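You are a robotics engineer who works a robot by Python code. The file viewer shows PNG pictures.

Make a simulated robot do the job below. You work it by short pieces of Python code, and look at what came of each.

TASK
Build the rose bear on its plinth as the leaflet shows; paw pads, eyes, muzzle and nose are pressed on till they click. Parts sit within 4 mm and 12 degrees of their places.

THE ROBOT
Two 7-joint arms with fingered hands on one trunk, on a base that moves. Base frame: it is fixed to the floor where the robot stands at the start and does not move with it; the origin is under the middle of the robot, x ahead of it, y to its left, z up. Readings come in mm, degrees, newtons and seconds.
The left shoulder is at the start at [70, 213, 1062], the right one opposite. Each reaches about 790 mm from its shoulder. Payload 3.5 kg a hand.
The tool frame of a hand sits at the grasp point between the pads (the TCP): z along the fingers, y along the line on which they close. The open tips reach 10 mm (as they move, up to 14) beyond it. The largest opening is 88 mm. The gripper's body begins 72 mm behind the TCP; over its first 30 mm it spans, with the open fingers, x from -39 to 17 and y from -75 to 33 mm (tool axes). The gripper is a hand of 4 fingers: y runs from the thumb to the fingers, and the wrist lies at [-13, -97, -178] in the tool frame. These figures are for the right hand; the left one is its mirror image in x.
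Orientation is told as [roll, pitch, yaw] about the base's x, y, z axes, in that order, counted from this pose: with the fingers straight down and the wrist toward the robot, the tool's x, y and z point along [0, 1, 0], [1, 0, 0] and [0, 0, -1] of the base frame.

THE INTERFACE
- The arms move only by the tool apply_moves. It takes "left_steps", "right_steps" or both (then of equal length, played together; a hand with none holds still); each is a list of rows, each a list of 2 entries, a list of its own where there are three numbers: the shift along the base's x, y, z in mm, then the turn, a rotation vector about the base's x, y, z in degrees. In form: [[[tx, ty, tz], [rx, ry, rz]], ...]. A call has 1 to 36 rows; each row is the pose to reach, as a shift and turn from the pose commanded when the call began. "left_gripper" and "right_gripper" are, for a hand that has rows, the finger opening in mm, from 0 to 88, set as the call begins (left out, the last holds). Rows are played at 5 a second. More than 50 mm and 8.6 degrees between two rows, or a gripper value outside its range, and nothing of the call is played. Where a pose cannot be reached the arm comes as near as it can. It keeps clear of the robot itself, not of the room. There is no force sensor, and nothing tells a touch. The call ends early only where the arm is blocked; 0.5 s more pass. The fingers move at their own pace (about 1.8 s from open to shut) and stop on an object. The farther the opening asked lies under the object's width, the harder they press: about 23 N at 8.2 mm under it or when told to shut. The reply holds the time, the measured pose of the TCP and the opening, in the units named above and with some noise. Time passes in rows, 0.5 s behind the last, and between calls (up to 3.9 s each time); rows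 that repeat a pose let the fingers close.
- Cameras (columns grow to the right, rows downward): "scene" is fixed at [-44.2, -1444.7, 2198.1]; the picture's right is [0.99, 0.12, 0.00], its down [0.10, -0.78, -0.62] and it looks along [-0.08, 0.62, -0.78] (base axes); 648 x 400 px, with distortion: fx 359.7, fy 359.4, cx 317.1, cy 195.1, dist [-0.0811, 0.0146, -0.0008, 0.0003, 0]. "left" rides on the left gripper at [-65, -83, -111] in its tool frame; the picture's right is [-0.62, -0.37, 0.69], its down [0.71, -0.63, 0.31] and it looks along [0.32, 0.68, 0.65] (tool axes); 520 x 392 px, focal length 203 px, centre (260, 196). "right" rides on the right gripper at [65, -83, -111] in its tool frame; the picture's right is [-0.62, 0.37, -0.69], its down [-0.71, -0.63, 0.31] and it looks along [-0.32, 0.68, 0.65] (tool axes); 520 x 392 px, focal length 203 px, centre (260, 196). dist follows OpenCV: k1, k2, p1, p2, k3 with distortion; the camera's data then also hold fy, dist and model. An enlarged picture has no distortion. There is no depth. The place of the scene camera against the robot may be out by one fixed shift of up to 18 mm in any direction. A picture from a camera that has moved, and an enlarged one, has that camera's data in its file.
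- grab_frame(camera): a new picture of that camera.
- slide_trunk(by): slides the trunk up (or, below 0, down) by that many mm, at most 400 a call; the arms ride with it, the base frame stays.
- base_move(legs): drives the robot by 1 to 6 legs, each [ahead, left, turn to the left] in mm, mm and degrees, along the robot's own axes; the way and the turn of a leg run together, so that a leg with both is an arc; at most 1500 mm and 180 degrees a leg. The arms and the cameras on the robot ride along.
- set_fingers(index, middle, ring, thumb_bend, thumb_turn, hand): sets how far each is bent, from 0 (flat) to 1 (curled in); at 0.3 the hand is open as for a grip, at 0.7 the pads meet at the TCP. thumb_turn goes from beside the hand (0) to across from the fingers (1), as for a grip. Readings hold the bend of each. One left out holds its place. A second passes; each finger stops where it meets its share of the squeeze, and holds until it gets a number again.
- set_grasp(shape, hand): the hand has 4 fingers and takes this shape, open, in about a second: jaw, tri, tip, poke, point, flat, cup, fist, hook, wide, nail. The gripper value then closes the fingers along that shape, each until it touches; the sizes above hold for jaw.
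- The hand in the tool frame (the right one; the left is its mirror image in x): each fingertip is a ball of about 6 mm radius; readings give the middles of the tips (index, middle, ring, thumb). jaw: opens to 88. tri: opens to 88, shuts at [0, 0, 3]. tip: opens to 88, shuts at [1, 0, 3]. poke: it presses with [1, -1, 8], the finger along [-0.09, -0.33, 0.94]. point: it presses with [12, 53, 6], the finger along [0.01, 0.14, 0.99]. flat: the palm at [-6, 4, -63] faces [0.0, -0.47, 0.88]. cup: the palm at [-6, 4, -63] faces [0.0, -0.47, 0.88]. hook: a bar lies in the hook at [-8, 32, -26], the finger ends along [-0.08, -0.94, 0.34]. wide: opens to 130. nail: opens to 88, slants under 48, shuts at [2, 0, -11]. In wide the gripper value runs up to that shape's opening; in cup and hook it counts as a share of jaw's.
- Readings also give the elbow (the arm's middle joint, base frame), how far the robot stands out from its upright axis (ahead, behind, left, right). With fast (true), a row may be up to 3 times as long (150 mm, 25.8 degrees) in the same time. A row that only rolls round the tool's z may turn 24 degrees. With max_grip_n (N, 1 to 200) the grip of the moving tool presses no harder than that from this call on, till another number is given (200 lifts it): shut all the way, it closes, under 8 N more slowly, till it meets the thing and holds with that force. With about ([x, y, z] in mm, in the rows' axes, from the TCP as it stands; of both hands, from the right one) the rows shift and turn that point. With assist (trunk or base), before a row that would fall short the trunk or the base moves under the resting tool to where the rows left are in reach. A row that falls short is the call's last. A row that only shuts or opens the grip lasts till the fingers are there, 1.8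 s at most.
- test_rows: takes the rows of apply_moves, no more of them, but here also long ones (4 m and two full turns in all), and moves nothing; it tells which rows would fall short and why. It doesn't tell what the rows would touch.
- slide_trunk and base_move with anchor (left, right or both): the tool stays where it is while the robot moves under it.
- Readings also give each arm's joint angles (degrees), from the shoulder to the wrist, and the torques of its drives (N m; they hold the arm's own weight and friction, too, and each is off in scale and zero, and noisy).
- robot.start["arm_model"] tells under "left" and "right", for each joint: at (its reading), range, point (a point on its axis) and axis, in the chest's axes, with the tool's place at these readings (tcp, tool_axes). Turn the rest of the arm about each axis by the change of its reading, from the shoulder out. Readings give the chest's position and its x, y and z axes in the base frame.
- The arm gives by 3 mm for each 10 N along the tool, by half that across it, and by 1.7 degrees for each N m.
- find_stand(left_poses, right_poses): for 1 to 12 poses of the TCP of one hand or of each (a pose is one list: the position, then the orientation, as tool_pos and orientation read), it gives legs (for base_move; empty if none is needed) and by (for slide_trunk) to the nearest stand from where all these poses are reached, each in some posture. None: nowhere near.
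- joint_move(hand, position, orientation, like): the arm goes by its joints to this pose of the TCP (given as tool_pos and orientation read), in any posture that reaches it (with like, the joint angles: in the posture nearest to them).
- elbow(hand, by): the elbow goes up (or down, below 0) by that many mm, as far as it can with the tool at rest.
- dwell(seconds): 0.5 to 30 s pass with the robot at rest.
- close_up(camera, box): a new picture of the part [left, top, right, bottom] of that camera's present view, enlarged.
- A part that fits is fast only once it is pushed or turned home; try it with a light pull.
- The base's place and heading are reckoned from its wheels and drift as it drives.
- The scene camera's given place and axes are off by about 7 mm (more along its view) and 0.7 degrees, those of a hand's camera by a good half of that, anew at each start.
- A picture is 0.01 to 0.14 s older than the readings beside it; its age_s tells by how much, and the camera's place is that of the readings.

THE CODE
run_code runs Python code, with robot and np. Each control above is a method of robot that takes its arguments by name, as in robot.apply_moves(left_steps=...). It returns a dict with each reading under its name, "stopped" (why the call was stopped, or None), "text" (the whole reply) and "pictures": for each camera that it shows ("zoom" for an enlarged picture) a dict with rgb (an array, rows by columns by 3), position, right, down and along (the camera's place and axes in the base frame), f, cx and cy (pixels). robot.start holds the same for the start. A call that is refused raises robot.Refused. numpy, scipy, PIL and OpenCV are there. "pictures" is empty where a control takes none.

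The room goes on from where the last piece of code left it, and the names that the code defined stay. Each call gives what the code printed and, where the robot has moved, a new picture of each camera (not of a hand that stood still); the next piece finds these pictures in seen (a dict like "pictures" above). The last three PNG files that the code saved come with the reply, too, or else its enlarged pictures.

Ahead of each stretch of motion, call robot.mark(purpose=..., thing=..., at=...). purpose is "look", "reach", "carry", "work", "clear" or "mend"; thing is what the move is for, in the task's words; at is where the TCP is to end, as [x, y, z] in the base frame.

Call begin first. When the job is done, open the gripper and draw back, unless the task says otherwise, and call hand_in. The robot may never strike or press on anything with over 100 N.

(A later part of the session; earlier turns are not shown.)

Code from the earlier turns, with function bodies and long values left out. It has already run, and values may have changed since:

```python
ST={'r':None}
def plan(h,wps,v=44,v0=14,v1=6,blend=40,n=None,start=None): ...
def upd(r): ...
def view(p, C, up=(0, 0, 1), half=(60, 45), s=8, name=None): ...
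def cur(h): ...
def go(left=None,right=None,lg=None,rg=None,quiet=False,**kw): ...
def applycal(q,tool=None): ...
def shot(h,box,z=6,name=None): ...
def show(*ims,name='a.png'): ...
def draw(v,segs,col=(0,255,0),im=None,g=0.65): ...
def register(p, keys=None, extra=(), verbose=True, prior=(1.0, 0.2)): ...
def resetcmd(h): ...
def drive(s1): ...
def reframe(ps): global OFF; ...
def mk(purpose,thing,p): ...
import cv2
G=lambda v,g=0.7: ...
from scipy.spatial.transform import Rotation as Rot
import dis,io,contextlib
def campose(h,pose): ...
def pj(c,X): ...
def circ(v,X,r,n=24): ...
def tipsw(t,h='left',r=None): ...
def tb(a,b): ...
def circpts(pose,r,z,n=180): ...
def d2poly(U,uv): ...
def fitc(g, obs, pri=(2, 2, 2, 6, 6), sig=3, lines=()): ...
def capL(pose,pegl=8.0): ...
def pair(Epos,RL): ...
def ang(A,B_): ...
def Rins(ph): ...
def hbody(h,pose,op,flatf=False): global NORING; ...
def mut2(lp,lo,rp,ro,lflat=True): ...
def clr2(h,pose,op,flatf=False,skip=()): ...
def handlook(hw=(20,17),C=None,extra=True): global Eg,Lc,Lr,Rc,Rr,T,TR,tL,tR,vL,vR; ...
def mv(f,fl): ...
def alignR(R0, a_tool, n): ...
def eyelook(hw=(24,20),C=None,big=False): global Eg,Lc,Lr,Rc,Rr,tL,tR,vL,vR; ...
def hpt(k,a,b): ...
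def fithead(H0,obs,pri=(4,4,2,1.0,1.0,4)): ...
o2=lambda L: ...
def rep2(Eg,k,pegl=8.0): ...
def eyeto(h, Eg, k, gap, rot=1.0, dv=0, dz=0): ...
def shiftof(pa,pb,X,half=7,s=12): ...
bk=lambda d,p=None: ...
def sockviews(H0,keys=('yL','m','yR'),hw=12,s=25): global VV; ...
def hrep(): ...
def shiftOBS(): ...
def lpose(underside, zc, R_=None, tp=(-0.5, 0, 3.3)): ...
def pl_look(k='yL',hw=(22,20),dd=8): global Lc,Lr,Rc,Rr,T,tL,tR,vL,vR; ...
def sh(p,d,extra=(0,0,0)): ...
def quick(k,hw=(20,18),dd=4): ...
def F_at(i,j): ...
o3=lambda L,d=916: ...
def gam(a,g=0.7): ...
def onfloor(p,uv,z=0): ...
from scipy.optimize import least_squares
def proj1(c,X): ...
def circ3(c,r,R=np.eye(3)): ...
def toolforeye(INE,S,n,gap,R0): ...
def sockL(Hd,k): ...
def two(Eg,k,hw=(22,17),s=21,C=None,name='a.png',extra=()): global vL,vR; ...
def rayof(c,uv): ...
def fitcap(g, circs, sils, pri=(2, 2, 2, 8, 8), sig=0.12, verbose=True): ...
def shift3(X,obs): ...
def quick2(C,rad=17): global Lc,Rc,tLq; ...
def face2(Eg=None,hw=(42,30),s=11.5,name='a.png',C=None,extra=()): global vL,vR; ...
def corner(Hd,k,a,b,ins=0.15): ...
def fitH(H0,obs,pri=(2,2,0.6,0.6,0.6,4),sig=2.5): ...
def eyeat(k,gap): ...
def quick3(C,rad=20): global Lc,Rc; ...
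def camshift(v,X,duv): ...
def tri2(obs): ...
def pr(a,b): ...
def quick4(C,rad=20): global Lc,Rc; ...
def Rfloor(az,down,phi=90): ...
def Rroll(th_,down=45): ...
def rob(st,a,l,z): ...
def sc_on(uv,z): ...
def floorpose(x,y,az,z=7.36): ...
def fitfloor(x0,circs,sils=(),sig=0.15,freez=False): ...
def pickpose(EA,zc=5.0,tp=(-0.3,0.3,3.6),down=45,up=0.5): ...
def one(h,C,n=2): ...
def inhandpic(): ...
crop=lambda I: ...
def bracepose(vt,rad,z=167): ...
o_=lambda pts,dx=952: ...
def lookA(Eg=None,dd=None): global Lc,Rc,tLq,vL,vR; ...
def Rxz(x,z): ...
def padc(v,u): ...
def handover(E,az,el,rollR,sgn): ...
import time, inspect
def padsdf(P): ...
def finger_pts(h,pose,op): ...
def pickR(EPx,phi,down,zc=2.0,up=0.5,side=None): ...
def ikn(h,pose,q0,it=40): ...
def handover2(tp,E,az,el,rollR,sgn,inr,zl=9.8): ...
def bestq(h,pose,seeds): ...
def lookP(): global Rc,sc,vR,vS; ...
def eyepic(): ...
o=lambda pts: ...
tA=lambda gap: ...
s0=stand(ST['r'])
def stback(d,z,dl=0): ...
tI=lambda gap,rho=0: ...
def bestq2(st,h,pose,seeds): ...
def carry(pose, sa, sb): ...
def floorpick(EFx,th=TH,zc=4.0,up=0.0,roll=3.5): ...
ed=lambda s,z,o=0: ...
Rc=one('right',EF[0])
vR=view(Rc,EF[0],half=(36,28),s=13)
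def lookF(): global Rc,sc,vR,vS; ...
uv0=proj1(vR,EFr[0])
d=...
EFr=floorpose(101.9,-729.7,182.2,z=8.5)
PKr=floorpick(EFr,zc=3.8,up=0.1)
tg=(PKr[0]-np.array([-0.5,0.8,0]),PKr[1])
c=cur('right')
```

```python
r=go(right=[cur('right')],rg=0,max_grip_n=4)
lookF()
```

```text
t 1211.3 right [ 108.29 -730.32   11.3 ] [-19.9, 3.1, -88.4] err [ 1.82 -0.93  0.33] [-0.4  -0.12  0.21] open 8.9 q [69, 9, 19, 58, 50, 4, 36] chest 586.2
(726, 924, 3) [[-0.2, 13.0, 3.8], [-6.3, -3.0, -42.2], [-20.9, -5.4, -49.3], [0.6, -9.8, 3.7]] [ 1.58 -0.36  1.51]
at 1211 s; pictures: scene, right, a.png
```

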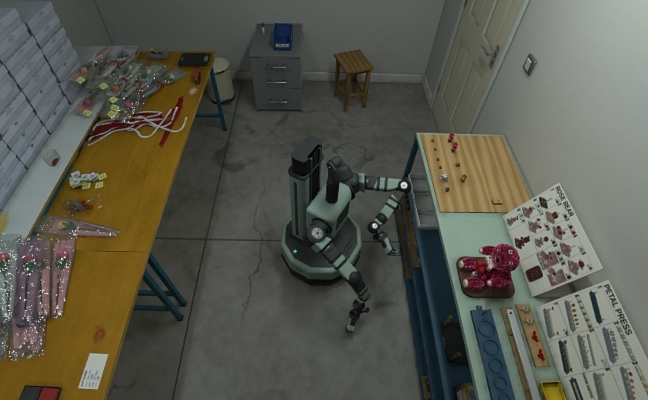

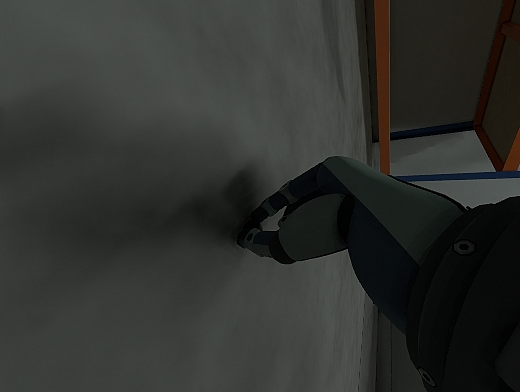

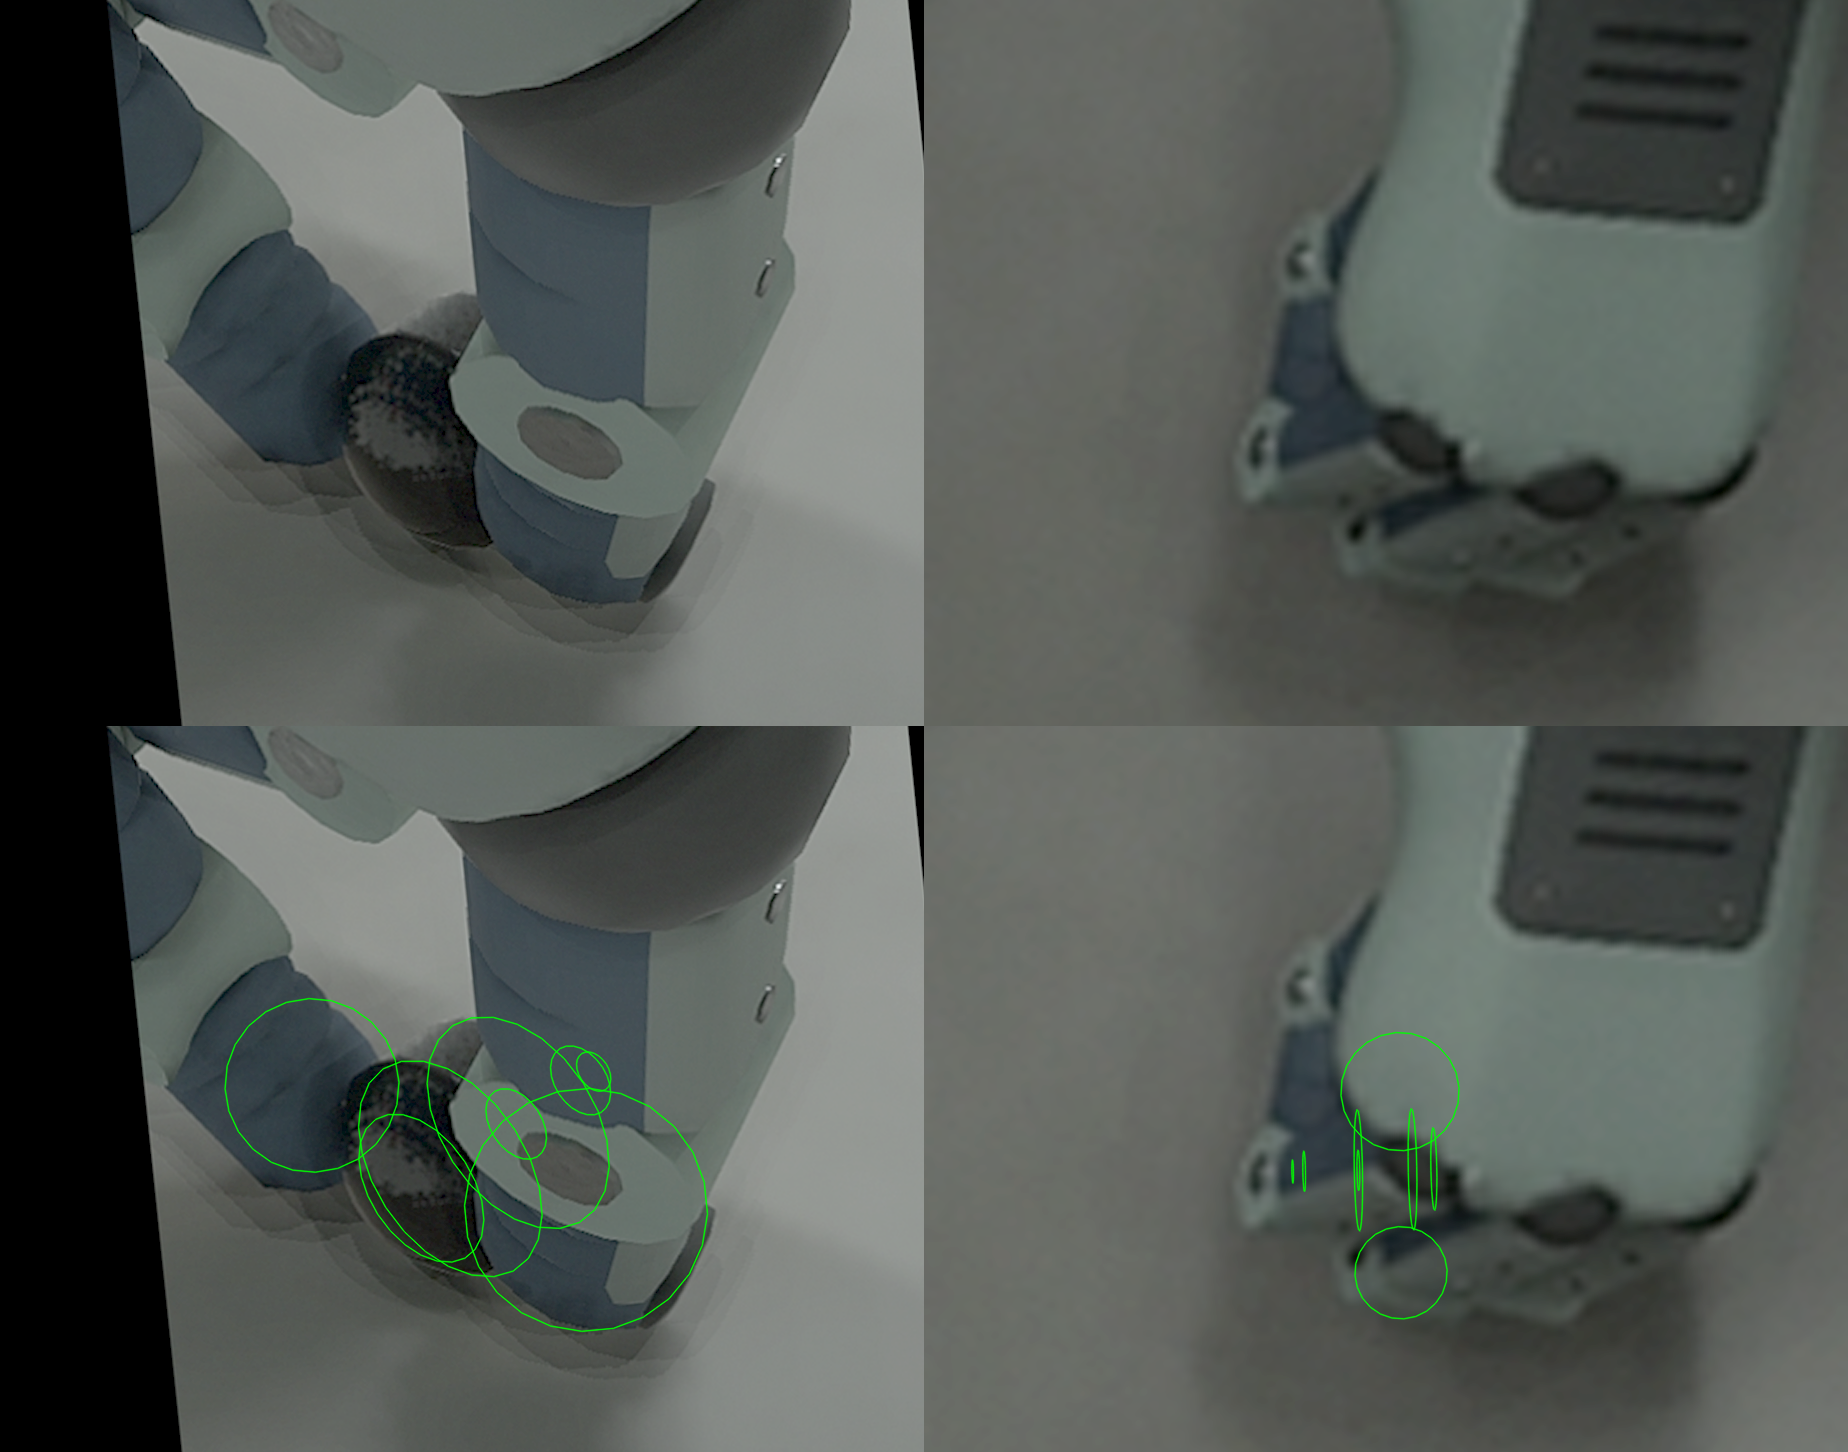

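```python
Rc=one('right',EFr[0]+[5,0,2],n=3); tool=Rc['tool']
vR=view(Rc,EFr[0]+[5,0,0],half=(24,16),s=36); show(G(vR,0.42)); print(ST['r']['right_fingertips'],ST['r']['right_bend'],ST['r']['right_opening'])
```

```text
[[-0.2, 13.0, 3.8], [-6.3, -3.0, -42.2], [-20.9, -5.4, -49.3], [0.6, -9.8, 3.7]] [0.62, 0.95, 0.97, 0.67, 1.0] 8.9
at 1211 s; pictures: a.png
```

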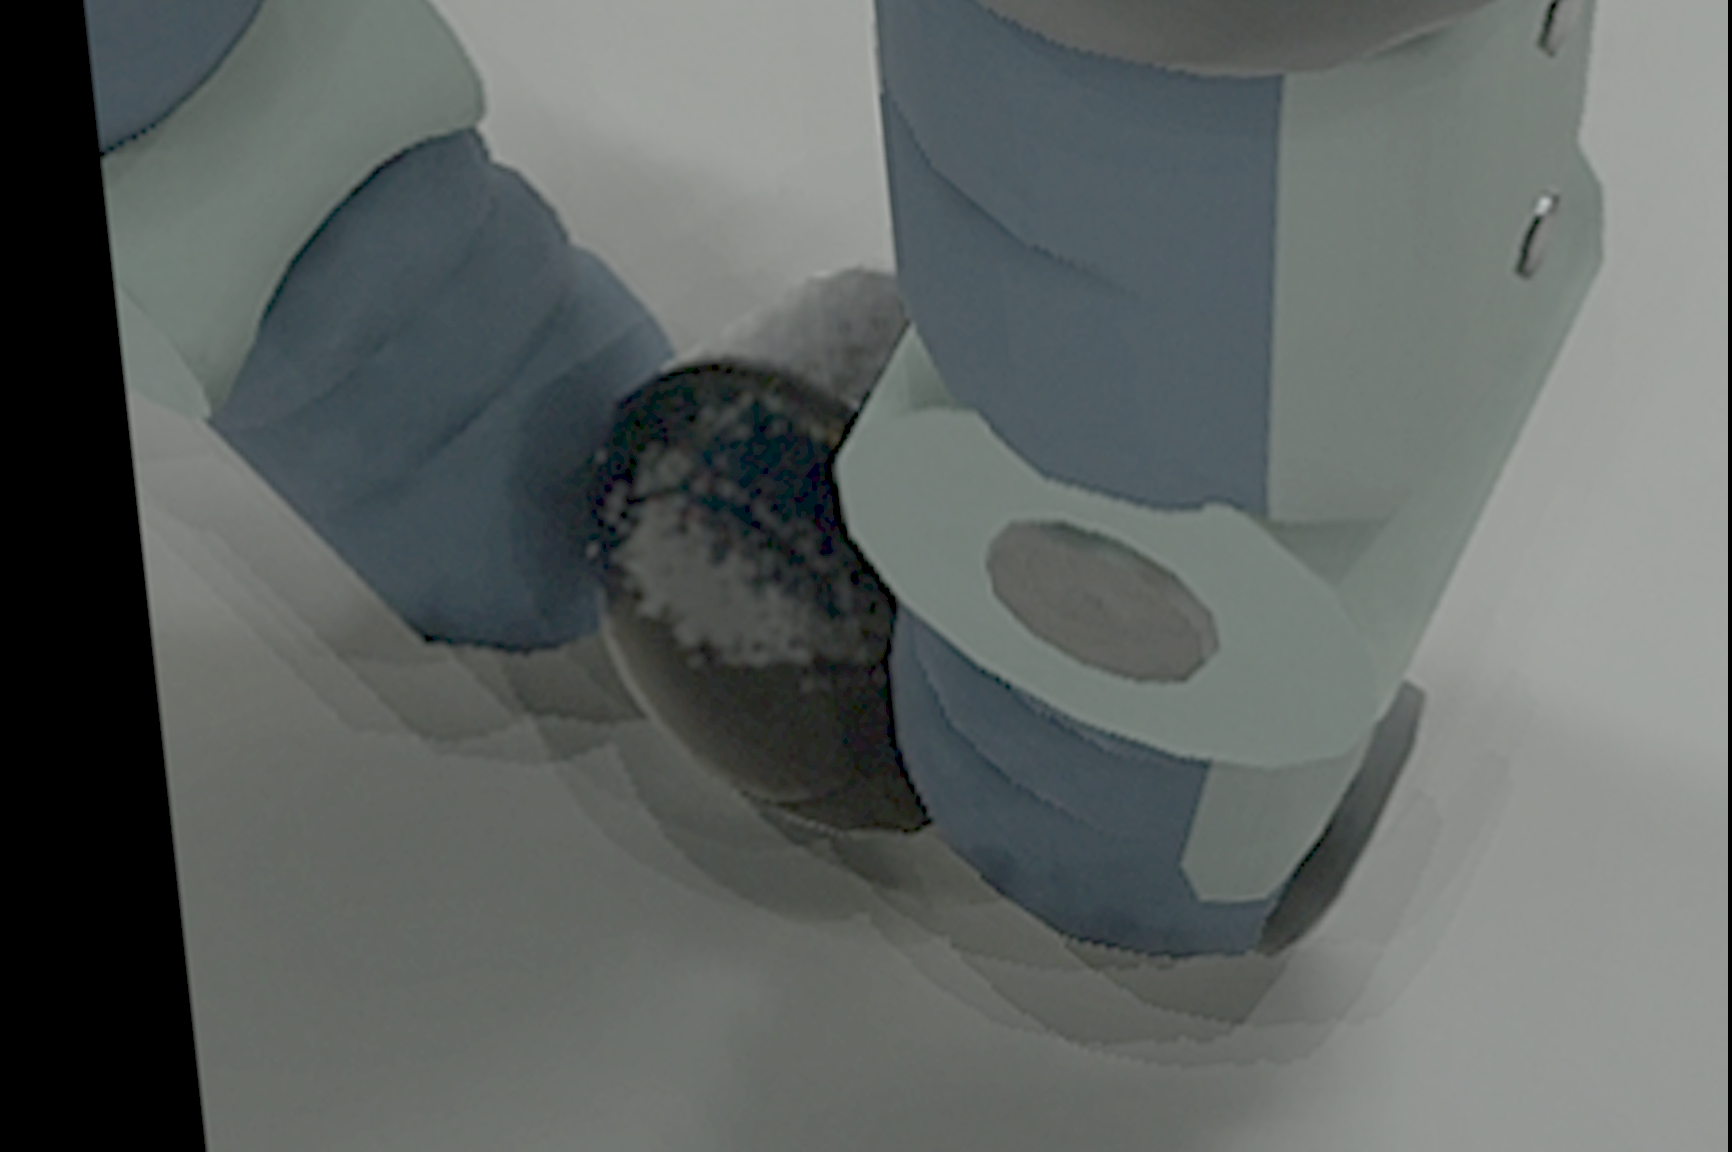

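```python
def fitball(v,pts,r,tool,x0,xfix):
    def res(x):
        c=tool[0]+tool[1]@np.array([xfix,x[0],x[1]])
        return [np.linalg.norm(np.cross(c-v['position'],rayof(v,p)))-r for p in pts]
    s=least_squares(res,x0); return np.array([xfix,*s.x]),np.round(s.fun,2)
pi_=[(470,648),(520,653),(560,645),(595,630),(675,358)]; pt_=[(890,660),(893,730),(930,820),(1000,895),(1080,940),(1170,958),(1250,950)]
for r_ in (5.6,6.0): print('index',r_,*fitball(vR,pi_,r_,tool,[12,3],0))
for r_ in (6.8,7.2,7.6): print('thumb',r_,*fitball(vR,pt_,r_,tool,[-11,3],0))
ci,_=fitball(vR,pi_,5.7,tool,[12,3],0); ct,_=fitball(vR,pt_,7.2,tool,[-11,3],0)
circs=[(vR,6.5,7.3,[(615,405),(660,375),(720,360),(780,370),(850,405),(800,822),(850,831),(915,829)]),(vR,0.2,7.36,[(820,273),(860,267),(895,272)])]
sils=[(vR,7.36,[(700,342),(750,312),(790,288)])]
def fiteye(yfix):
    def pose(x):
        R=EFr[1]@Rot.from_rotvec(np.radians([x[2],x[3],0])).as_matrix(); m=tool[0]+tool[1]@np.array([x[0],yfix,x[1]]); return m-R[:,2]*4.5,R
    def res(x):
        c,R=pose(x); out=[]
        for v,z,r,pts in circs:
            P=circ3(c+R[:,2]*z,r,R)-v['position']
            out+=[np.min(np.linalg.norm(np.cross(P,rayof(v,o)),axis=1))/0.1 for o in pts]
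        for v,r,pts in sils:
            for o in pts:
                m=np.cross(rayof(v,o),R[:,2]); m/=np.linalg.norm(m); out.append((abs((v['position']-c)@m)-r)/0.1)
        return np.r_[out,x[2]/4,x[3]/4]
    s=least_squares(res,[0.1,3.5,0.3,0.3]); return pose(s.x),s
ym=(ci[1]+ct[1])/2+0.75
for yf in (ym-0.6,ym,ym+0.6):
    Eg,s=fiteye(yf); a=Eg[1][:,2]; wi=tool[0]+tool[1]@ci; wt=tool[0]+tool[1]@ct
    ny=(wi-wt)/np.linalg.norm(wi-wt); nn=np.cross(a,ny); nn/=np.linalg.norm(nn); nn*=np.sign(nn[2])
    print(round(yf,2),np.round(s.x,2),round(s.cost,1),'zc i,t',np.round([(wi-Eg[0])@a,(wt-Eg[0])@a],2),'line above axis',round(((wi+wt)/2-Eg[0])@nn,2),'eye z',round(Eg[0][2],2),'radial',np.round([np.linalg.norm(np.cross(w-Eg[0],a)) for w in (wi,wt)],2))
Eg,s=fiteye(ym); show(draw(vR,capL(Eg)+circ(vR,tool[0]+tool[1]@ci,5.7)+circ(vR,tool[0]+tool[1]@ct,7.2),g=0.42))
```

```text
index 5.6 [ 0.   14.52  6.29] [ 0.05  0.06 -0.01 -0.07  0.05]
index 6.0 [ 0.   15.14  6.11] [-0.13  0.02  0.04  0.05 -0.06]
thumb 6.8 [ 0.   -9.39  5.08] [ 0.29  0.16 -0.09 -0.24 -0.14  0.09  0.37]
thumb 7.2 [  0.   -10.11   4.02] [ 0.13  0.1  -0.04 -0.14 -0.09  0.04  0.2 ]
thumb 7.6 [  0.   -10.83   2.98] [-0.02  0.06  0.02 -0.05 -0.03  0.01  0.05]
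2.43 [-0.43  5.76  3.36  2.43] 3.2 zc i,t [4.02 6.27] line above axis 0.41 eye z 6.9 radial [12.25 12.55]
3.03 [-0.82  6.45  3.72  2.74] 6.0 zc i,t [4.6  7.02] line above axis 0.85 eye z 6.33 radial [11.67 13.15]
3.63 [-1.2   7.13  4.14  3.1 ] 10.2 zc i,t [5.16 7.78] line above axis 1.27 eye z 5.76 radial [11.12 13.75]
at 1211 s; pictures: a.png
```

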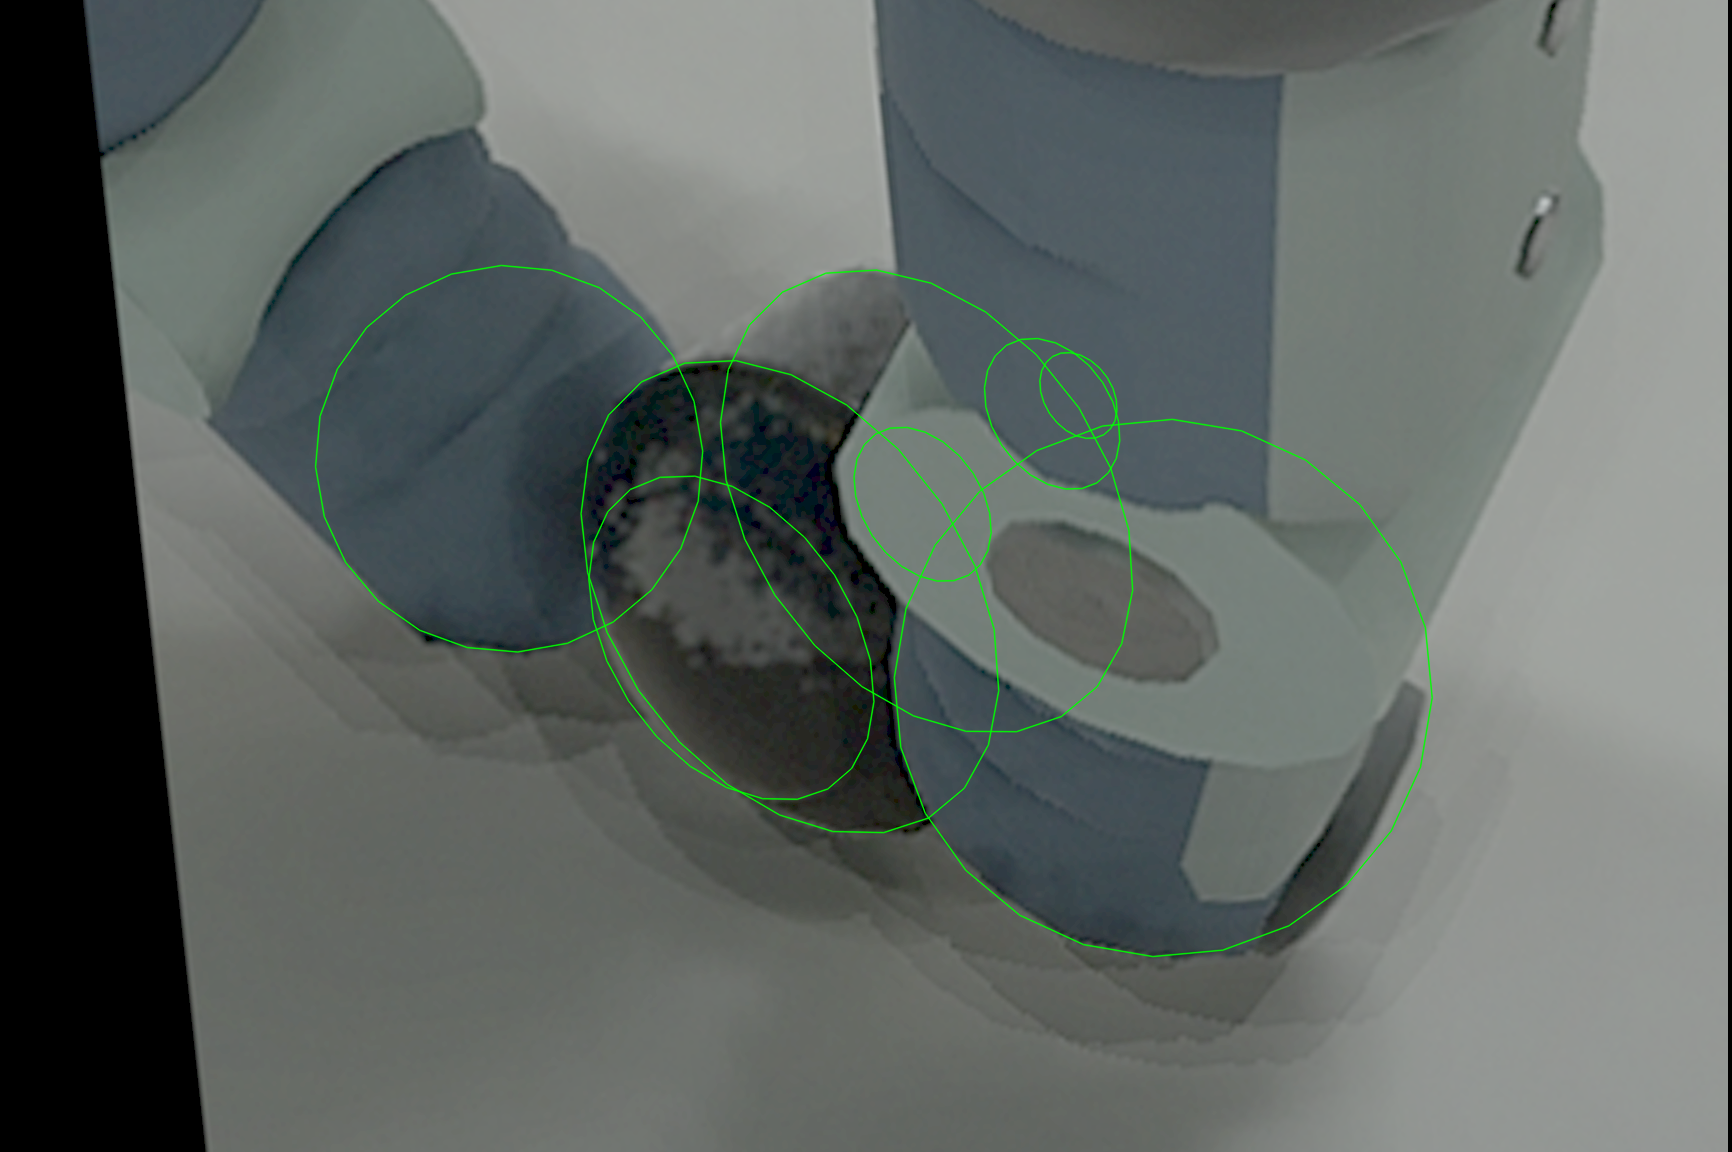

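```python
c=cur('right')
r=go(right=[c],rg=19,max_grip_n=15)
r=go(right=[(c[0]+np.array([-0.5,0,0.9]),c[1]),(c[0]+np.array([-1.2,-0.3,0.9]),c[1])])
Rc=one('right',EFr[0]+[5,0,2],n=2); tool=Rc['tool']; print(np.round(tool[0]-cur('right')[0],2),np.round(tool[0],2))
vR=view(Rc,EFr[0]+[5,0,0],half=(24,16),s=36); show(G(vR,0.42)); print(ST['r']['right_fingertips'])
```

```text
t 1212.8 right [ 108.66 -728.21   11.1 ] [-19.9, 3.4, -88.2] err [2.19 1.18 0.13] [-0.1  -0.1   0.41] open 18.9 q [69, 9, 19, 58, 50, 4, 36] chest 586.3
t 1213.6 right [ 106.87 -729.04   12.5 ] [-19.9, 3.4, -88.2] err [1.6  0.65 0.63] [-0.1  -0.1   0.41] open 18.9 q [69, 10, 19, 59, 50, 4, 36] chest 586.2
[1.29 1.55 0.82] [ 106.56 -728.14   12.69]
[[1.2, 18.7, 4.1], [-6.3, -3.0, -42.2], [-20.5, -5.7, -49.8], [-0.1, -14.5, 3.2]]
at 1214 s; pictures: scene, right, a.png
```

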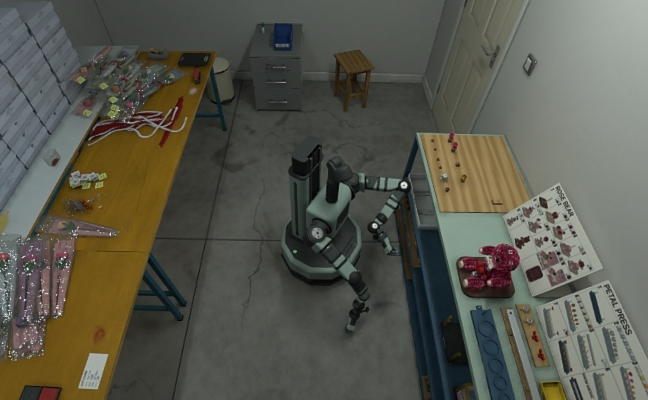

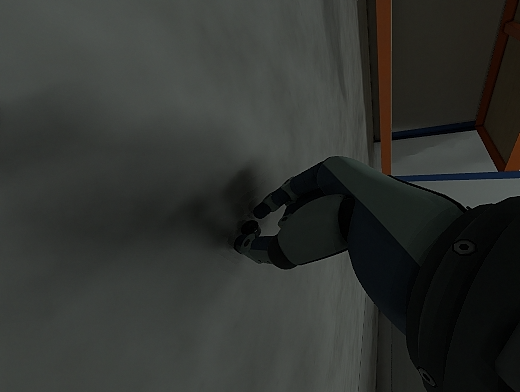

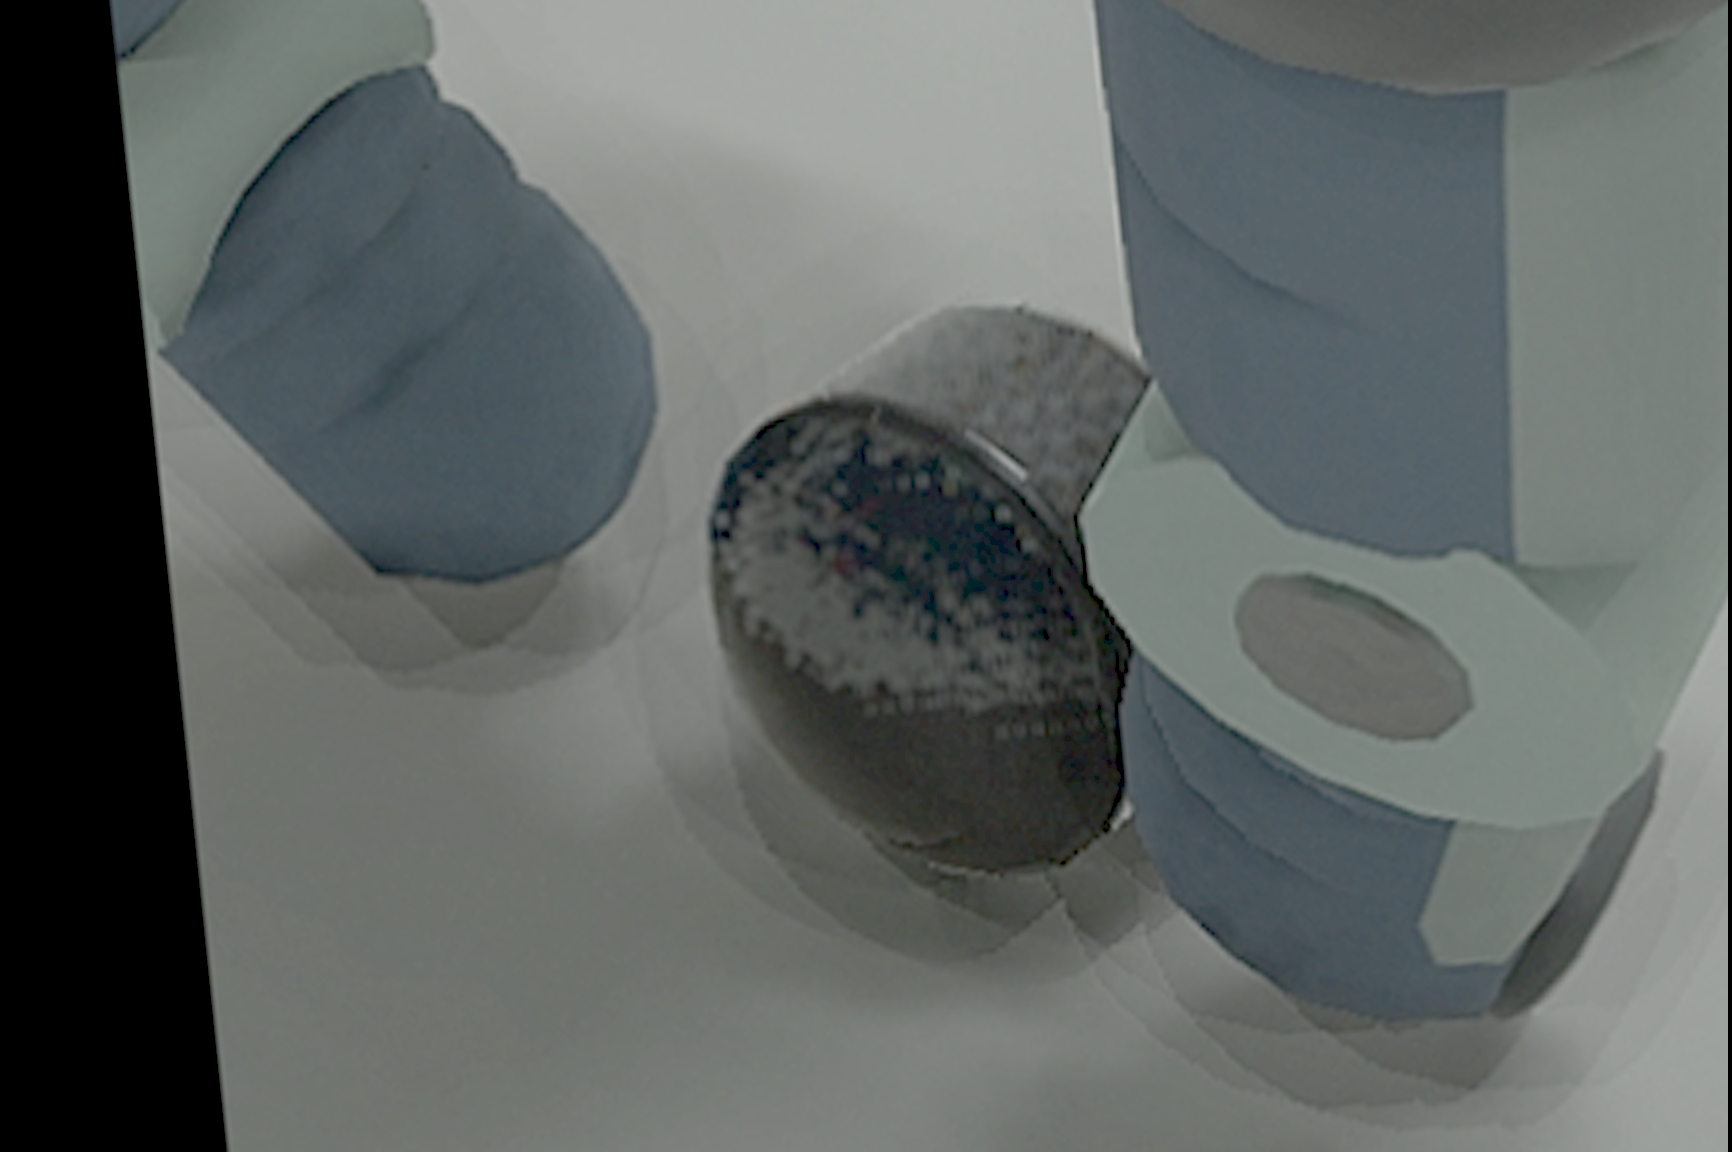

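```python
r=go(right=[cur('right')],rg=0,max_grip_n=4)
Rc=one('right',EFr[0]+[5,0,2],n=2); tool=Rc['tool']; print(np.round(tool[0]-cur('right')[0],2),np.round(tool[0],2))
vR=view(Rc,EFr[0]+[5,0,0],half=(24,16),s=36); show(G(vR,0.42)); print(ST['r']['right_fingertips'])
```

```text
t 1214.9 right [ 106.19 -730.35   10.4 ] [-19.9, 3.4, -88.3] err [ 0.92 -0.66 -1.47] [-0.1  -0.1   0.31] open 11.1 q [69, 10, 19, 58, 50, 4, 36] chest 586.2
[ 1.04  0.25 -0.11] [ 106.31 -729.45   11.76]
[[0.1, 13.2, 3.9], [-6.7, -2.7, -44.5], [-20.5, -5.7, -49.8], [0.5, -8.5, 3.1]]
at 1215 s; pictures: scene, right, a.png
```

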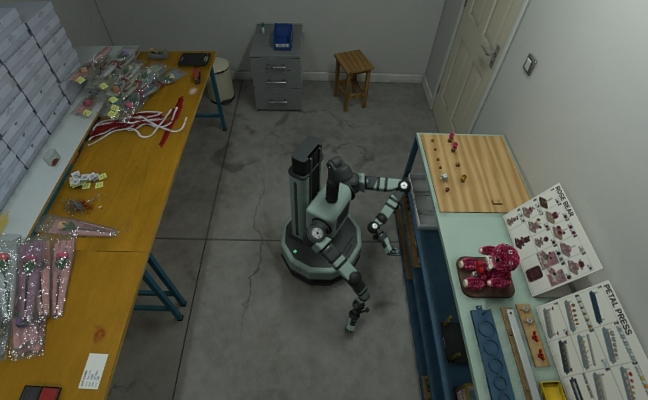

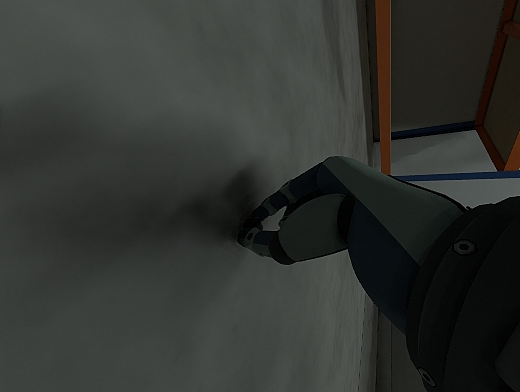

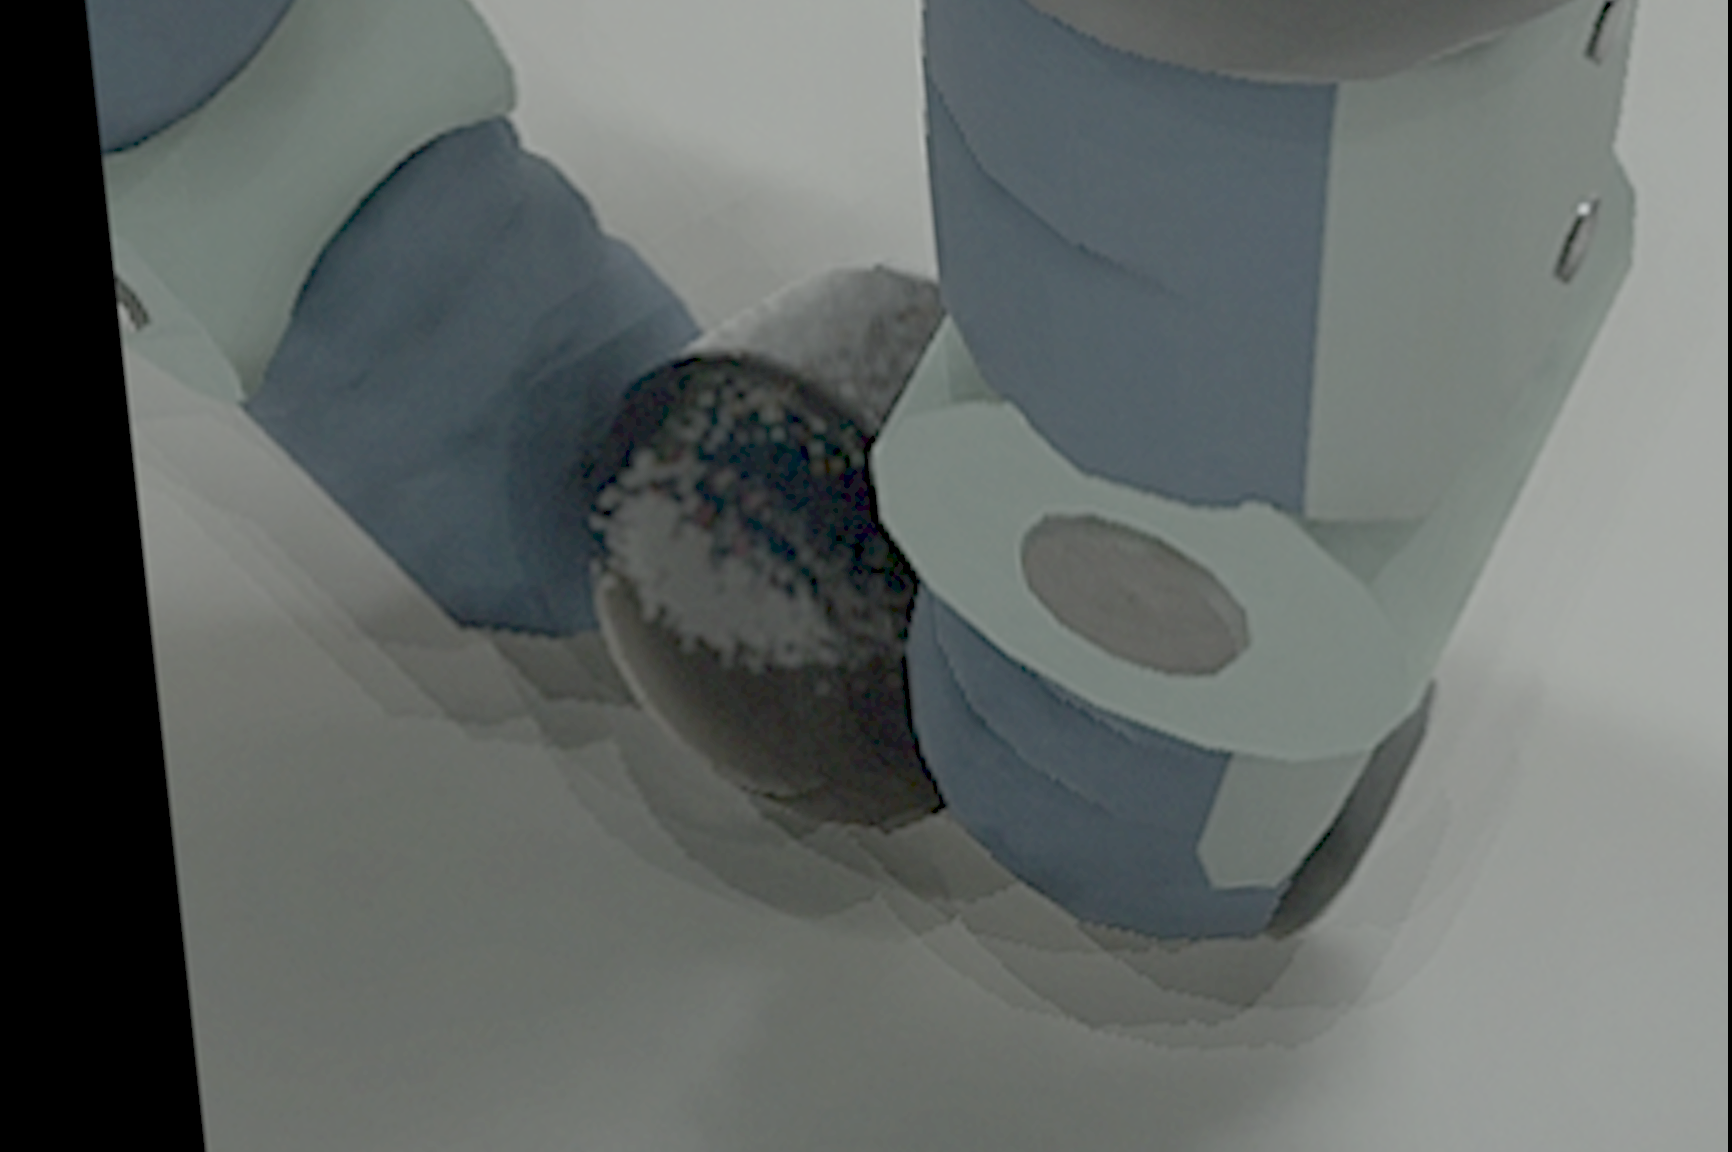

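```python
def ihR():
    c=campose('right',(np.zeros(3),np.eye(3))); u,v_,_=pj(c,np.array([0,0,5.]))
    return robot.close_up(camera='right',box=[int(u-43),int(v_-32),int(u+43),int(v_+33)])['pictures']['zoom']['rgb']
J0=ihR()
mk('mend','eye (back to the bear)',tI(30)[0])
r=upd(robot.slide_trunk(by=160)); J1=ihR(); print(r['stopped'],r['right_opening'],r['right_fingertips'])
cropf=lambda a: cv2.resize(gam(a[110:290,170:350],0.45),None,fx=3.5,fy=3.5,interpolation=cv2.INTER_CUBIC)
show(cropf(J0),cropf(J1))
```

```text
None 10.4 [[0.1, 13.2, 3.9], [-6.6, -2.6, -45.4], [-20.9, -4.8, -51.0], [0.1, -10.8, 2.1]]
at 1217 s; pictures: scene, right, left, a.png
```

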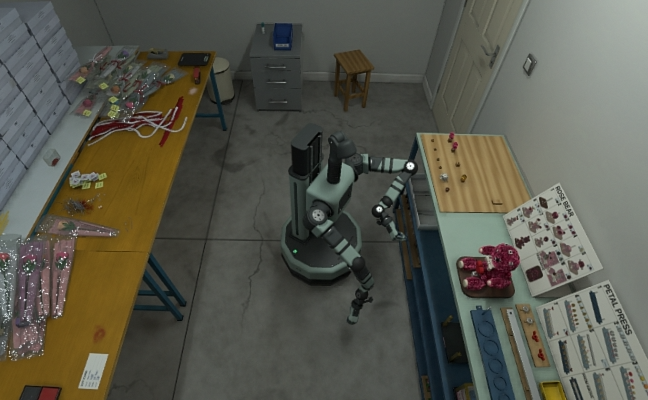

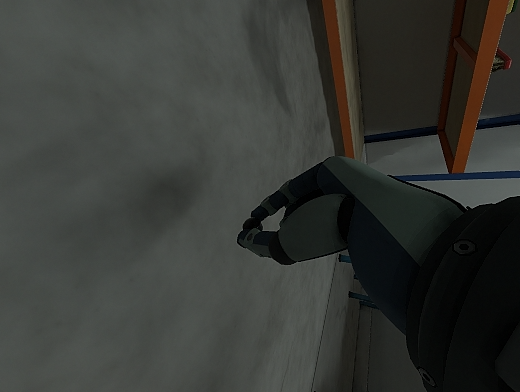

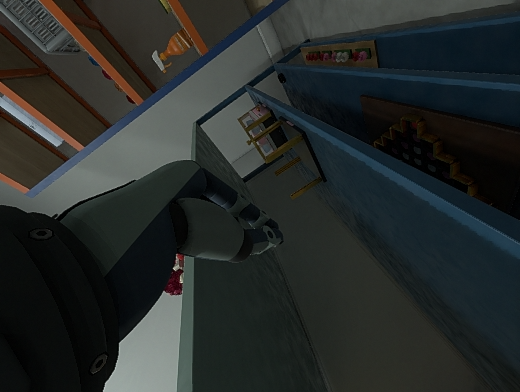

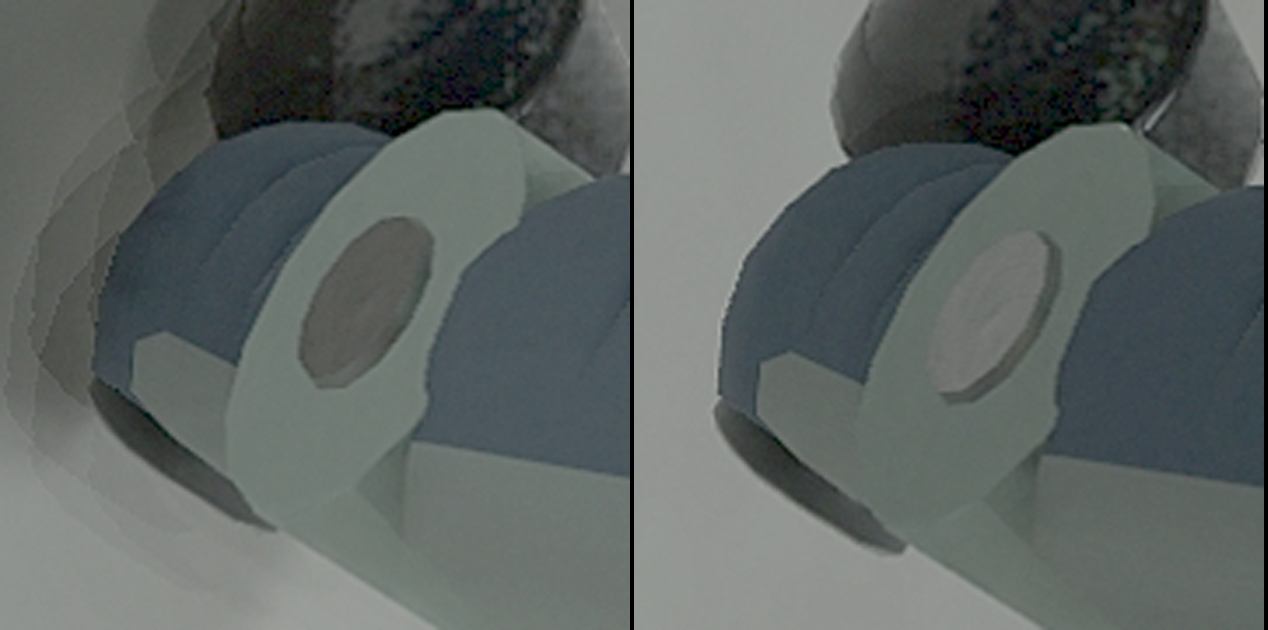

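```python
cropf=lambda a: cv2.resize(gam(a[20:230,170:380],0.45),None,fx=3,fy=3,interpolation=cv2.INTER_CUBIC)
r=upd(robot.slide_trunk(by=399)); J2=ihR(); print(r['stopped'],r['right_opening'],r['right_fingertips'])
resetcmd('left'); resetcmd('right')
if r['stopped'] is None and r['right_opening']>6:
    drive(s0); J3=ihR(); print(ST['r']['right_opening'],ST['r']['right_fingertips'])
    show(cropf(J1),cropf(J2),cropf(J3))
```

```text
None 9.5 [[0.1, 13.2, 3.9], [-6.6, -2.6, -45.4], [-20.9, -4.8, -51.0], [-0.2, -10.0, 2.7]]
stand [  53.3 -445.1  -23.6 1143.2] None
9.5 [[0.1, 13.2, 3.9], [-6.6, -2.6, -45.4], [-20.9, -4.8, -51.0], [-0.2, -10.0, 2.7]]
at 1225 s; pictures: scene, right, left, a.png
```

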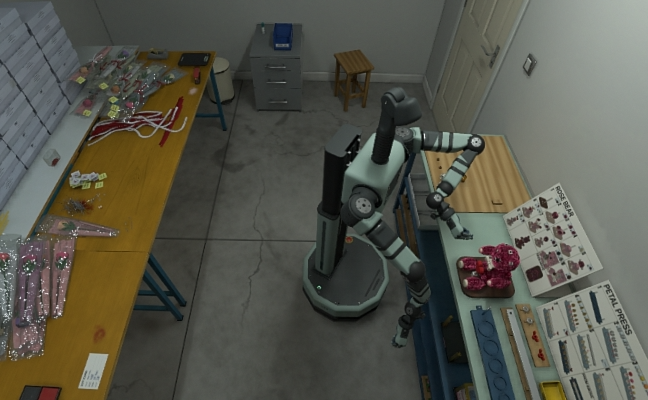

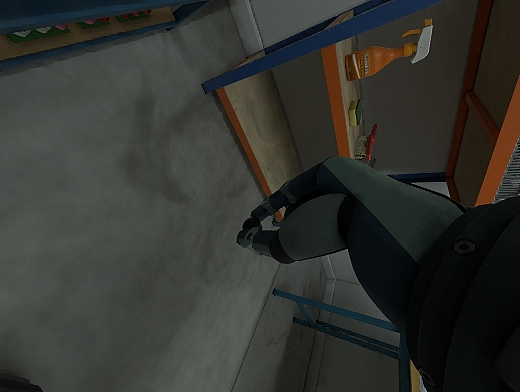

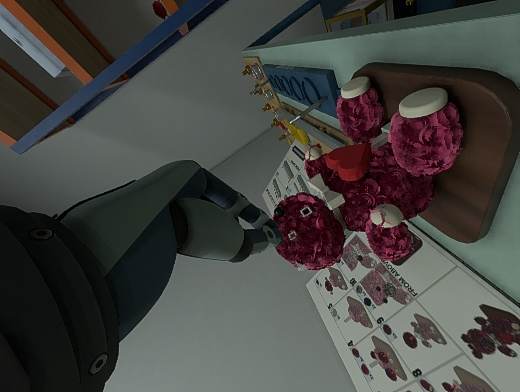

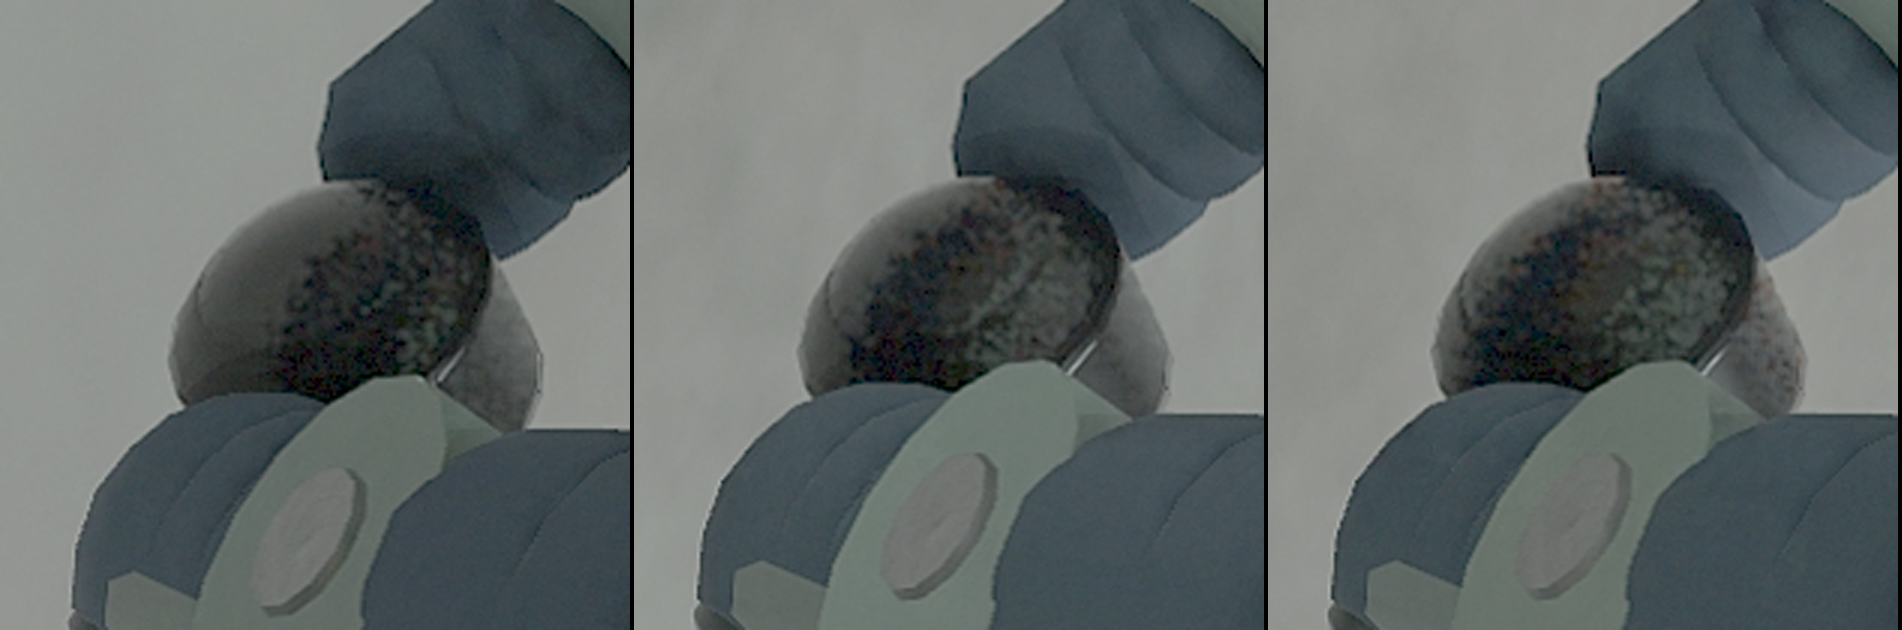

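```python
import dis
Lr=register(shot('left',[300,230,520,392],z=3))
print(Lr.keys())
b=io.StringIO(); dis.dis(reframe,file=b); t=b.getvalue(); print([l.split('(')[-1][:-1] for l in t.splitlines() if 'LOAD_' in l or 'STORE' in l][:220])
```

```text
reg left 269 d [ 0.26  2.38 -0.68  0.09  0.06  0.19] rms 0.05 true-cmd [ 0.26  2.38 -0.68] [0.09 0.06 0.19]
dict_keys(['position', 'right', 'down', 'along', 'f', 'cx', 'cy', 'age_s', 'rgb', 'tool', 'h', 'cmd', 'time', 'raw', 'fused'])
['ps', '<code object f at 0x55bce9924bf0, file "<string>", line 39>', 'f', 'least_squares + NULL', 'f', 'np', 'zeros + NULL|self', '3', 's, s', 'x', 'y', 'Rz + NULL', 'y', '2', 'np', 'array + NULL|self', 'OFF', '0', 'OFF', '1', '0', 'o', 'np', 'array + NULL|self', 'o', '0', 'y', '0', 'o', '1', 'y', '1', 'OFF', '2', 'y', '2', 'OFF', 'CMD', 'h', 'Rz + NULL', 'y', '2', 'CMD', 'h', '0', 'y', '0', 'y', '1', '0', 'Rz + NULL', 'y', '2', 'CMD', 'h', '1', 'CMD', 'h', '               STORE_SUBSC', 'print + NULL', "'reframe'", 'y', "'OFF'", 'OFF', "'res'", 'np', 'round + NULL|self', 's', 'fun', '1', 'o', 'ps', 'p', 'p', "'fused'", 't, R', 'o', 'list + NULL', 'Rz + NULL', 'y', '2', 't', 'y', '0', 'y', '1', '0', 'p', "'tool'", '0', 'None', '2', '1.0', 'np', 'degrees + NULL|self', 'Rot', 'from_matrix + NULL|self', 'Rz + NULL', 'y', '2', 'R', 'p', "'tool'", '1', 'T', 'as_rotvec + NULL|self', '2', '0.15', 'o', 'o']
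at 1225 s; pictures: 6638_zoom.png, 6639_zoom.png, 6640_zoom.png
```

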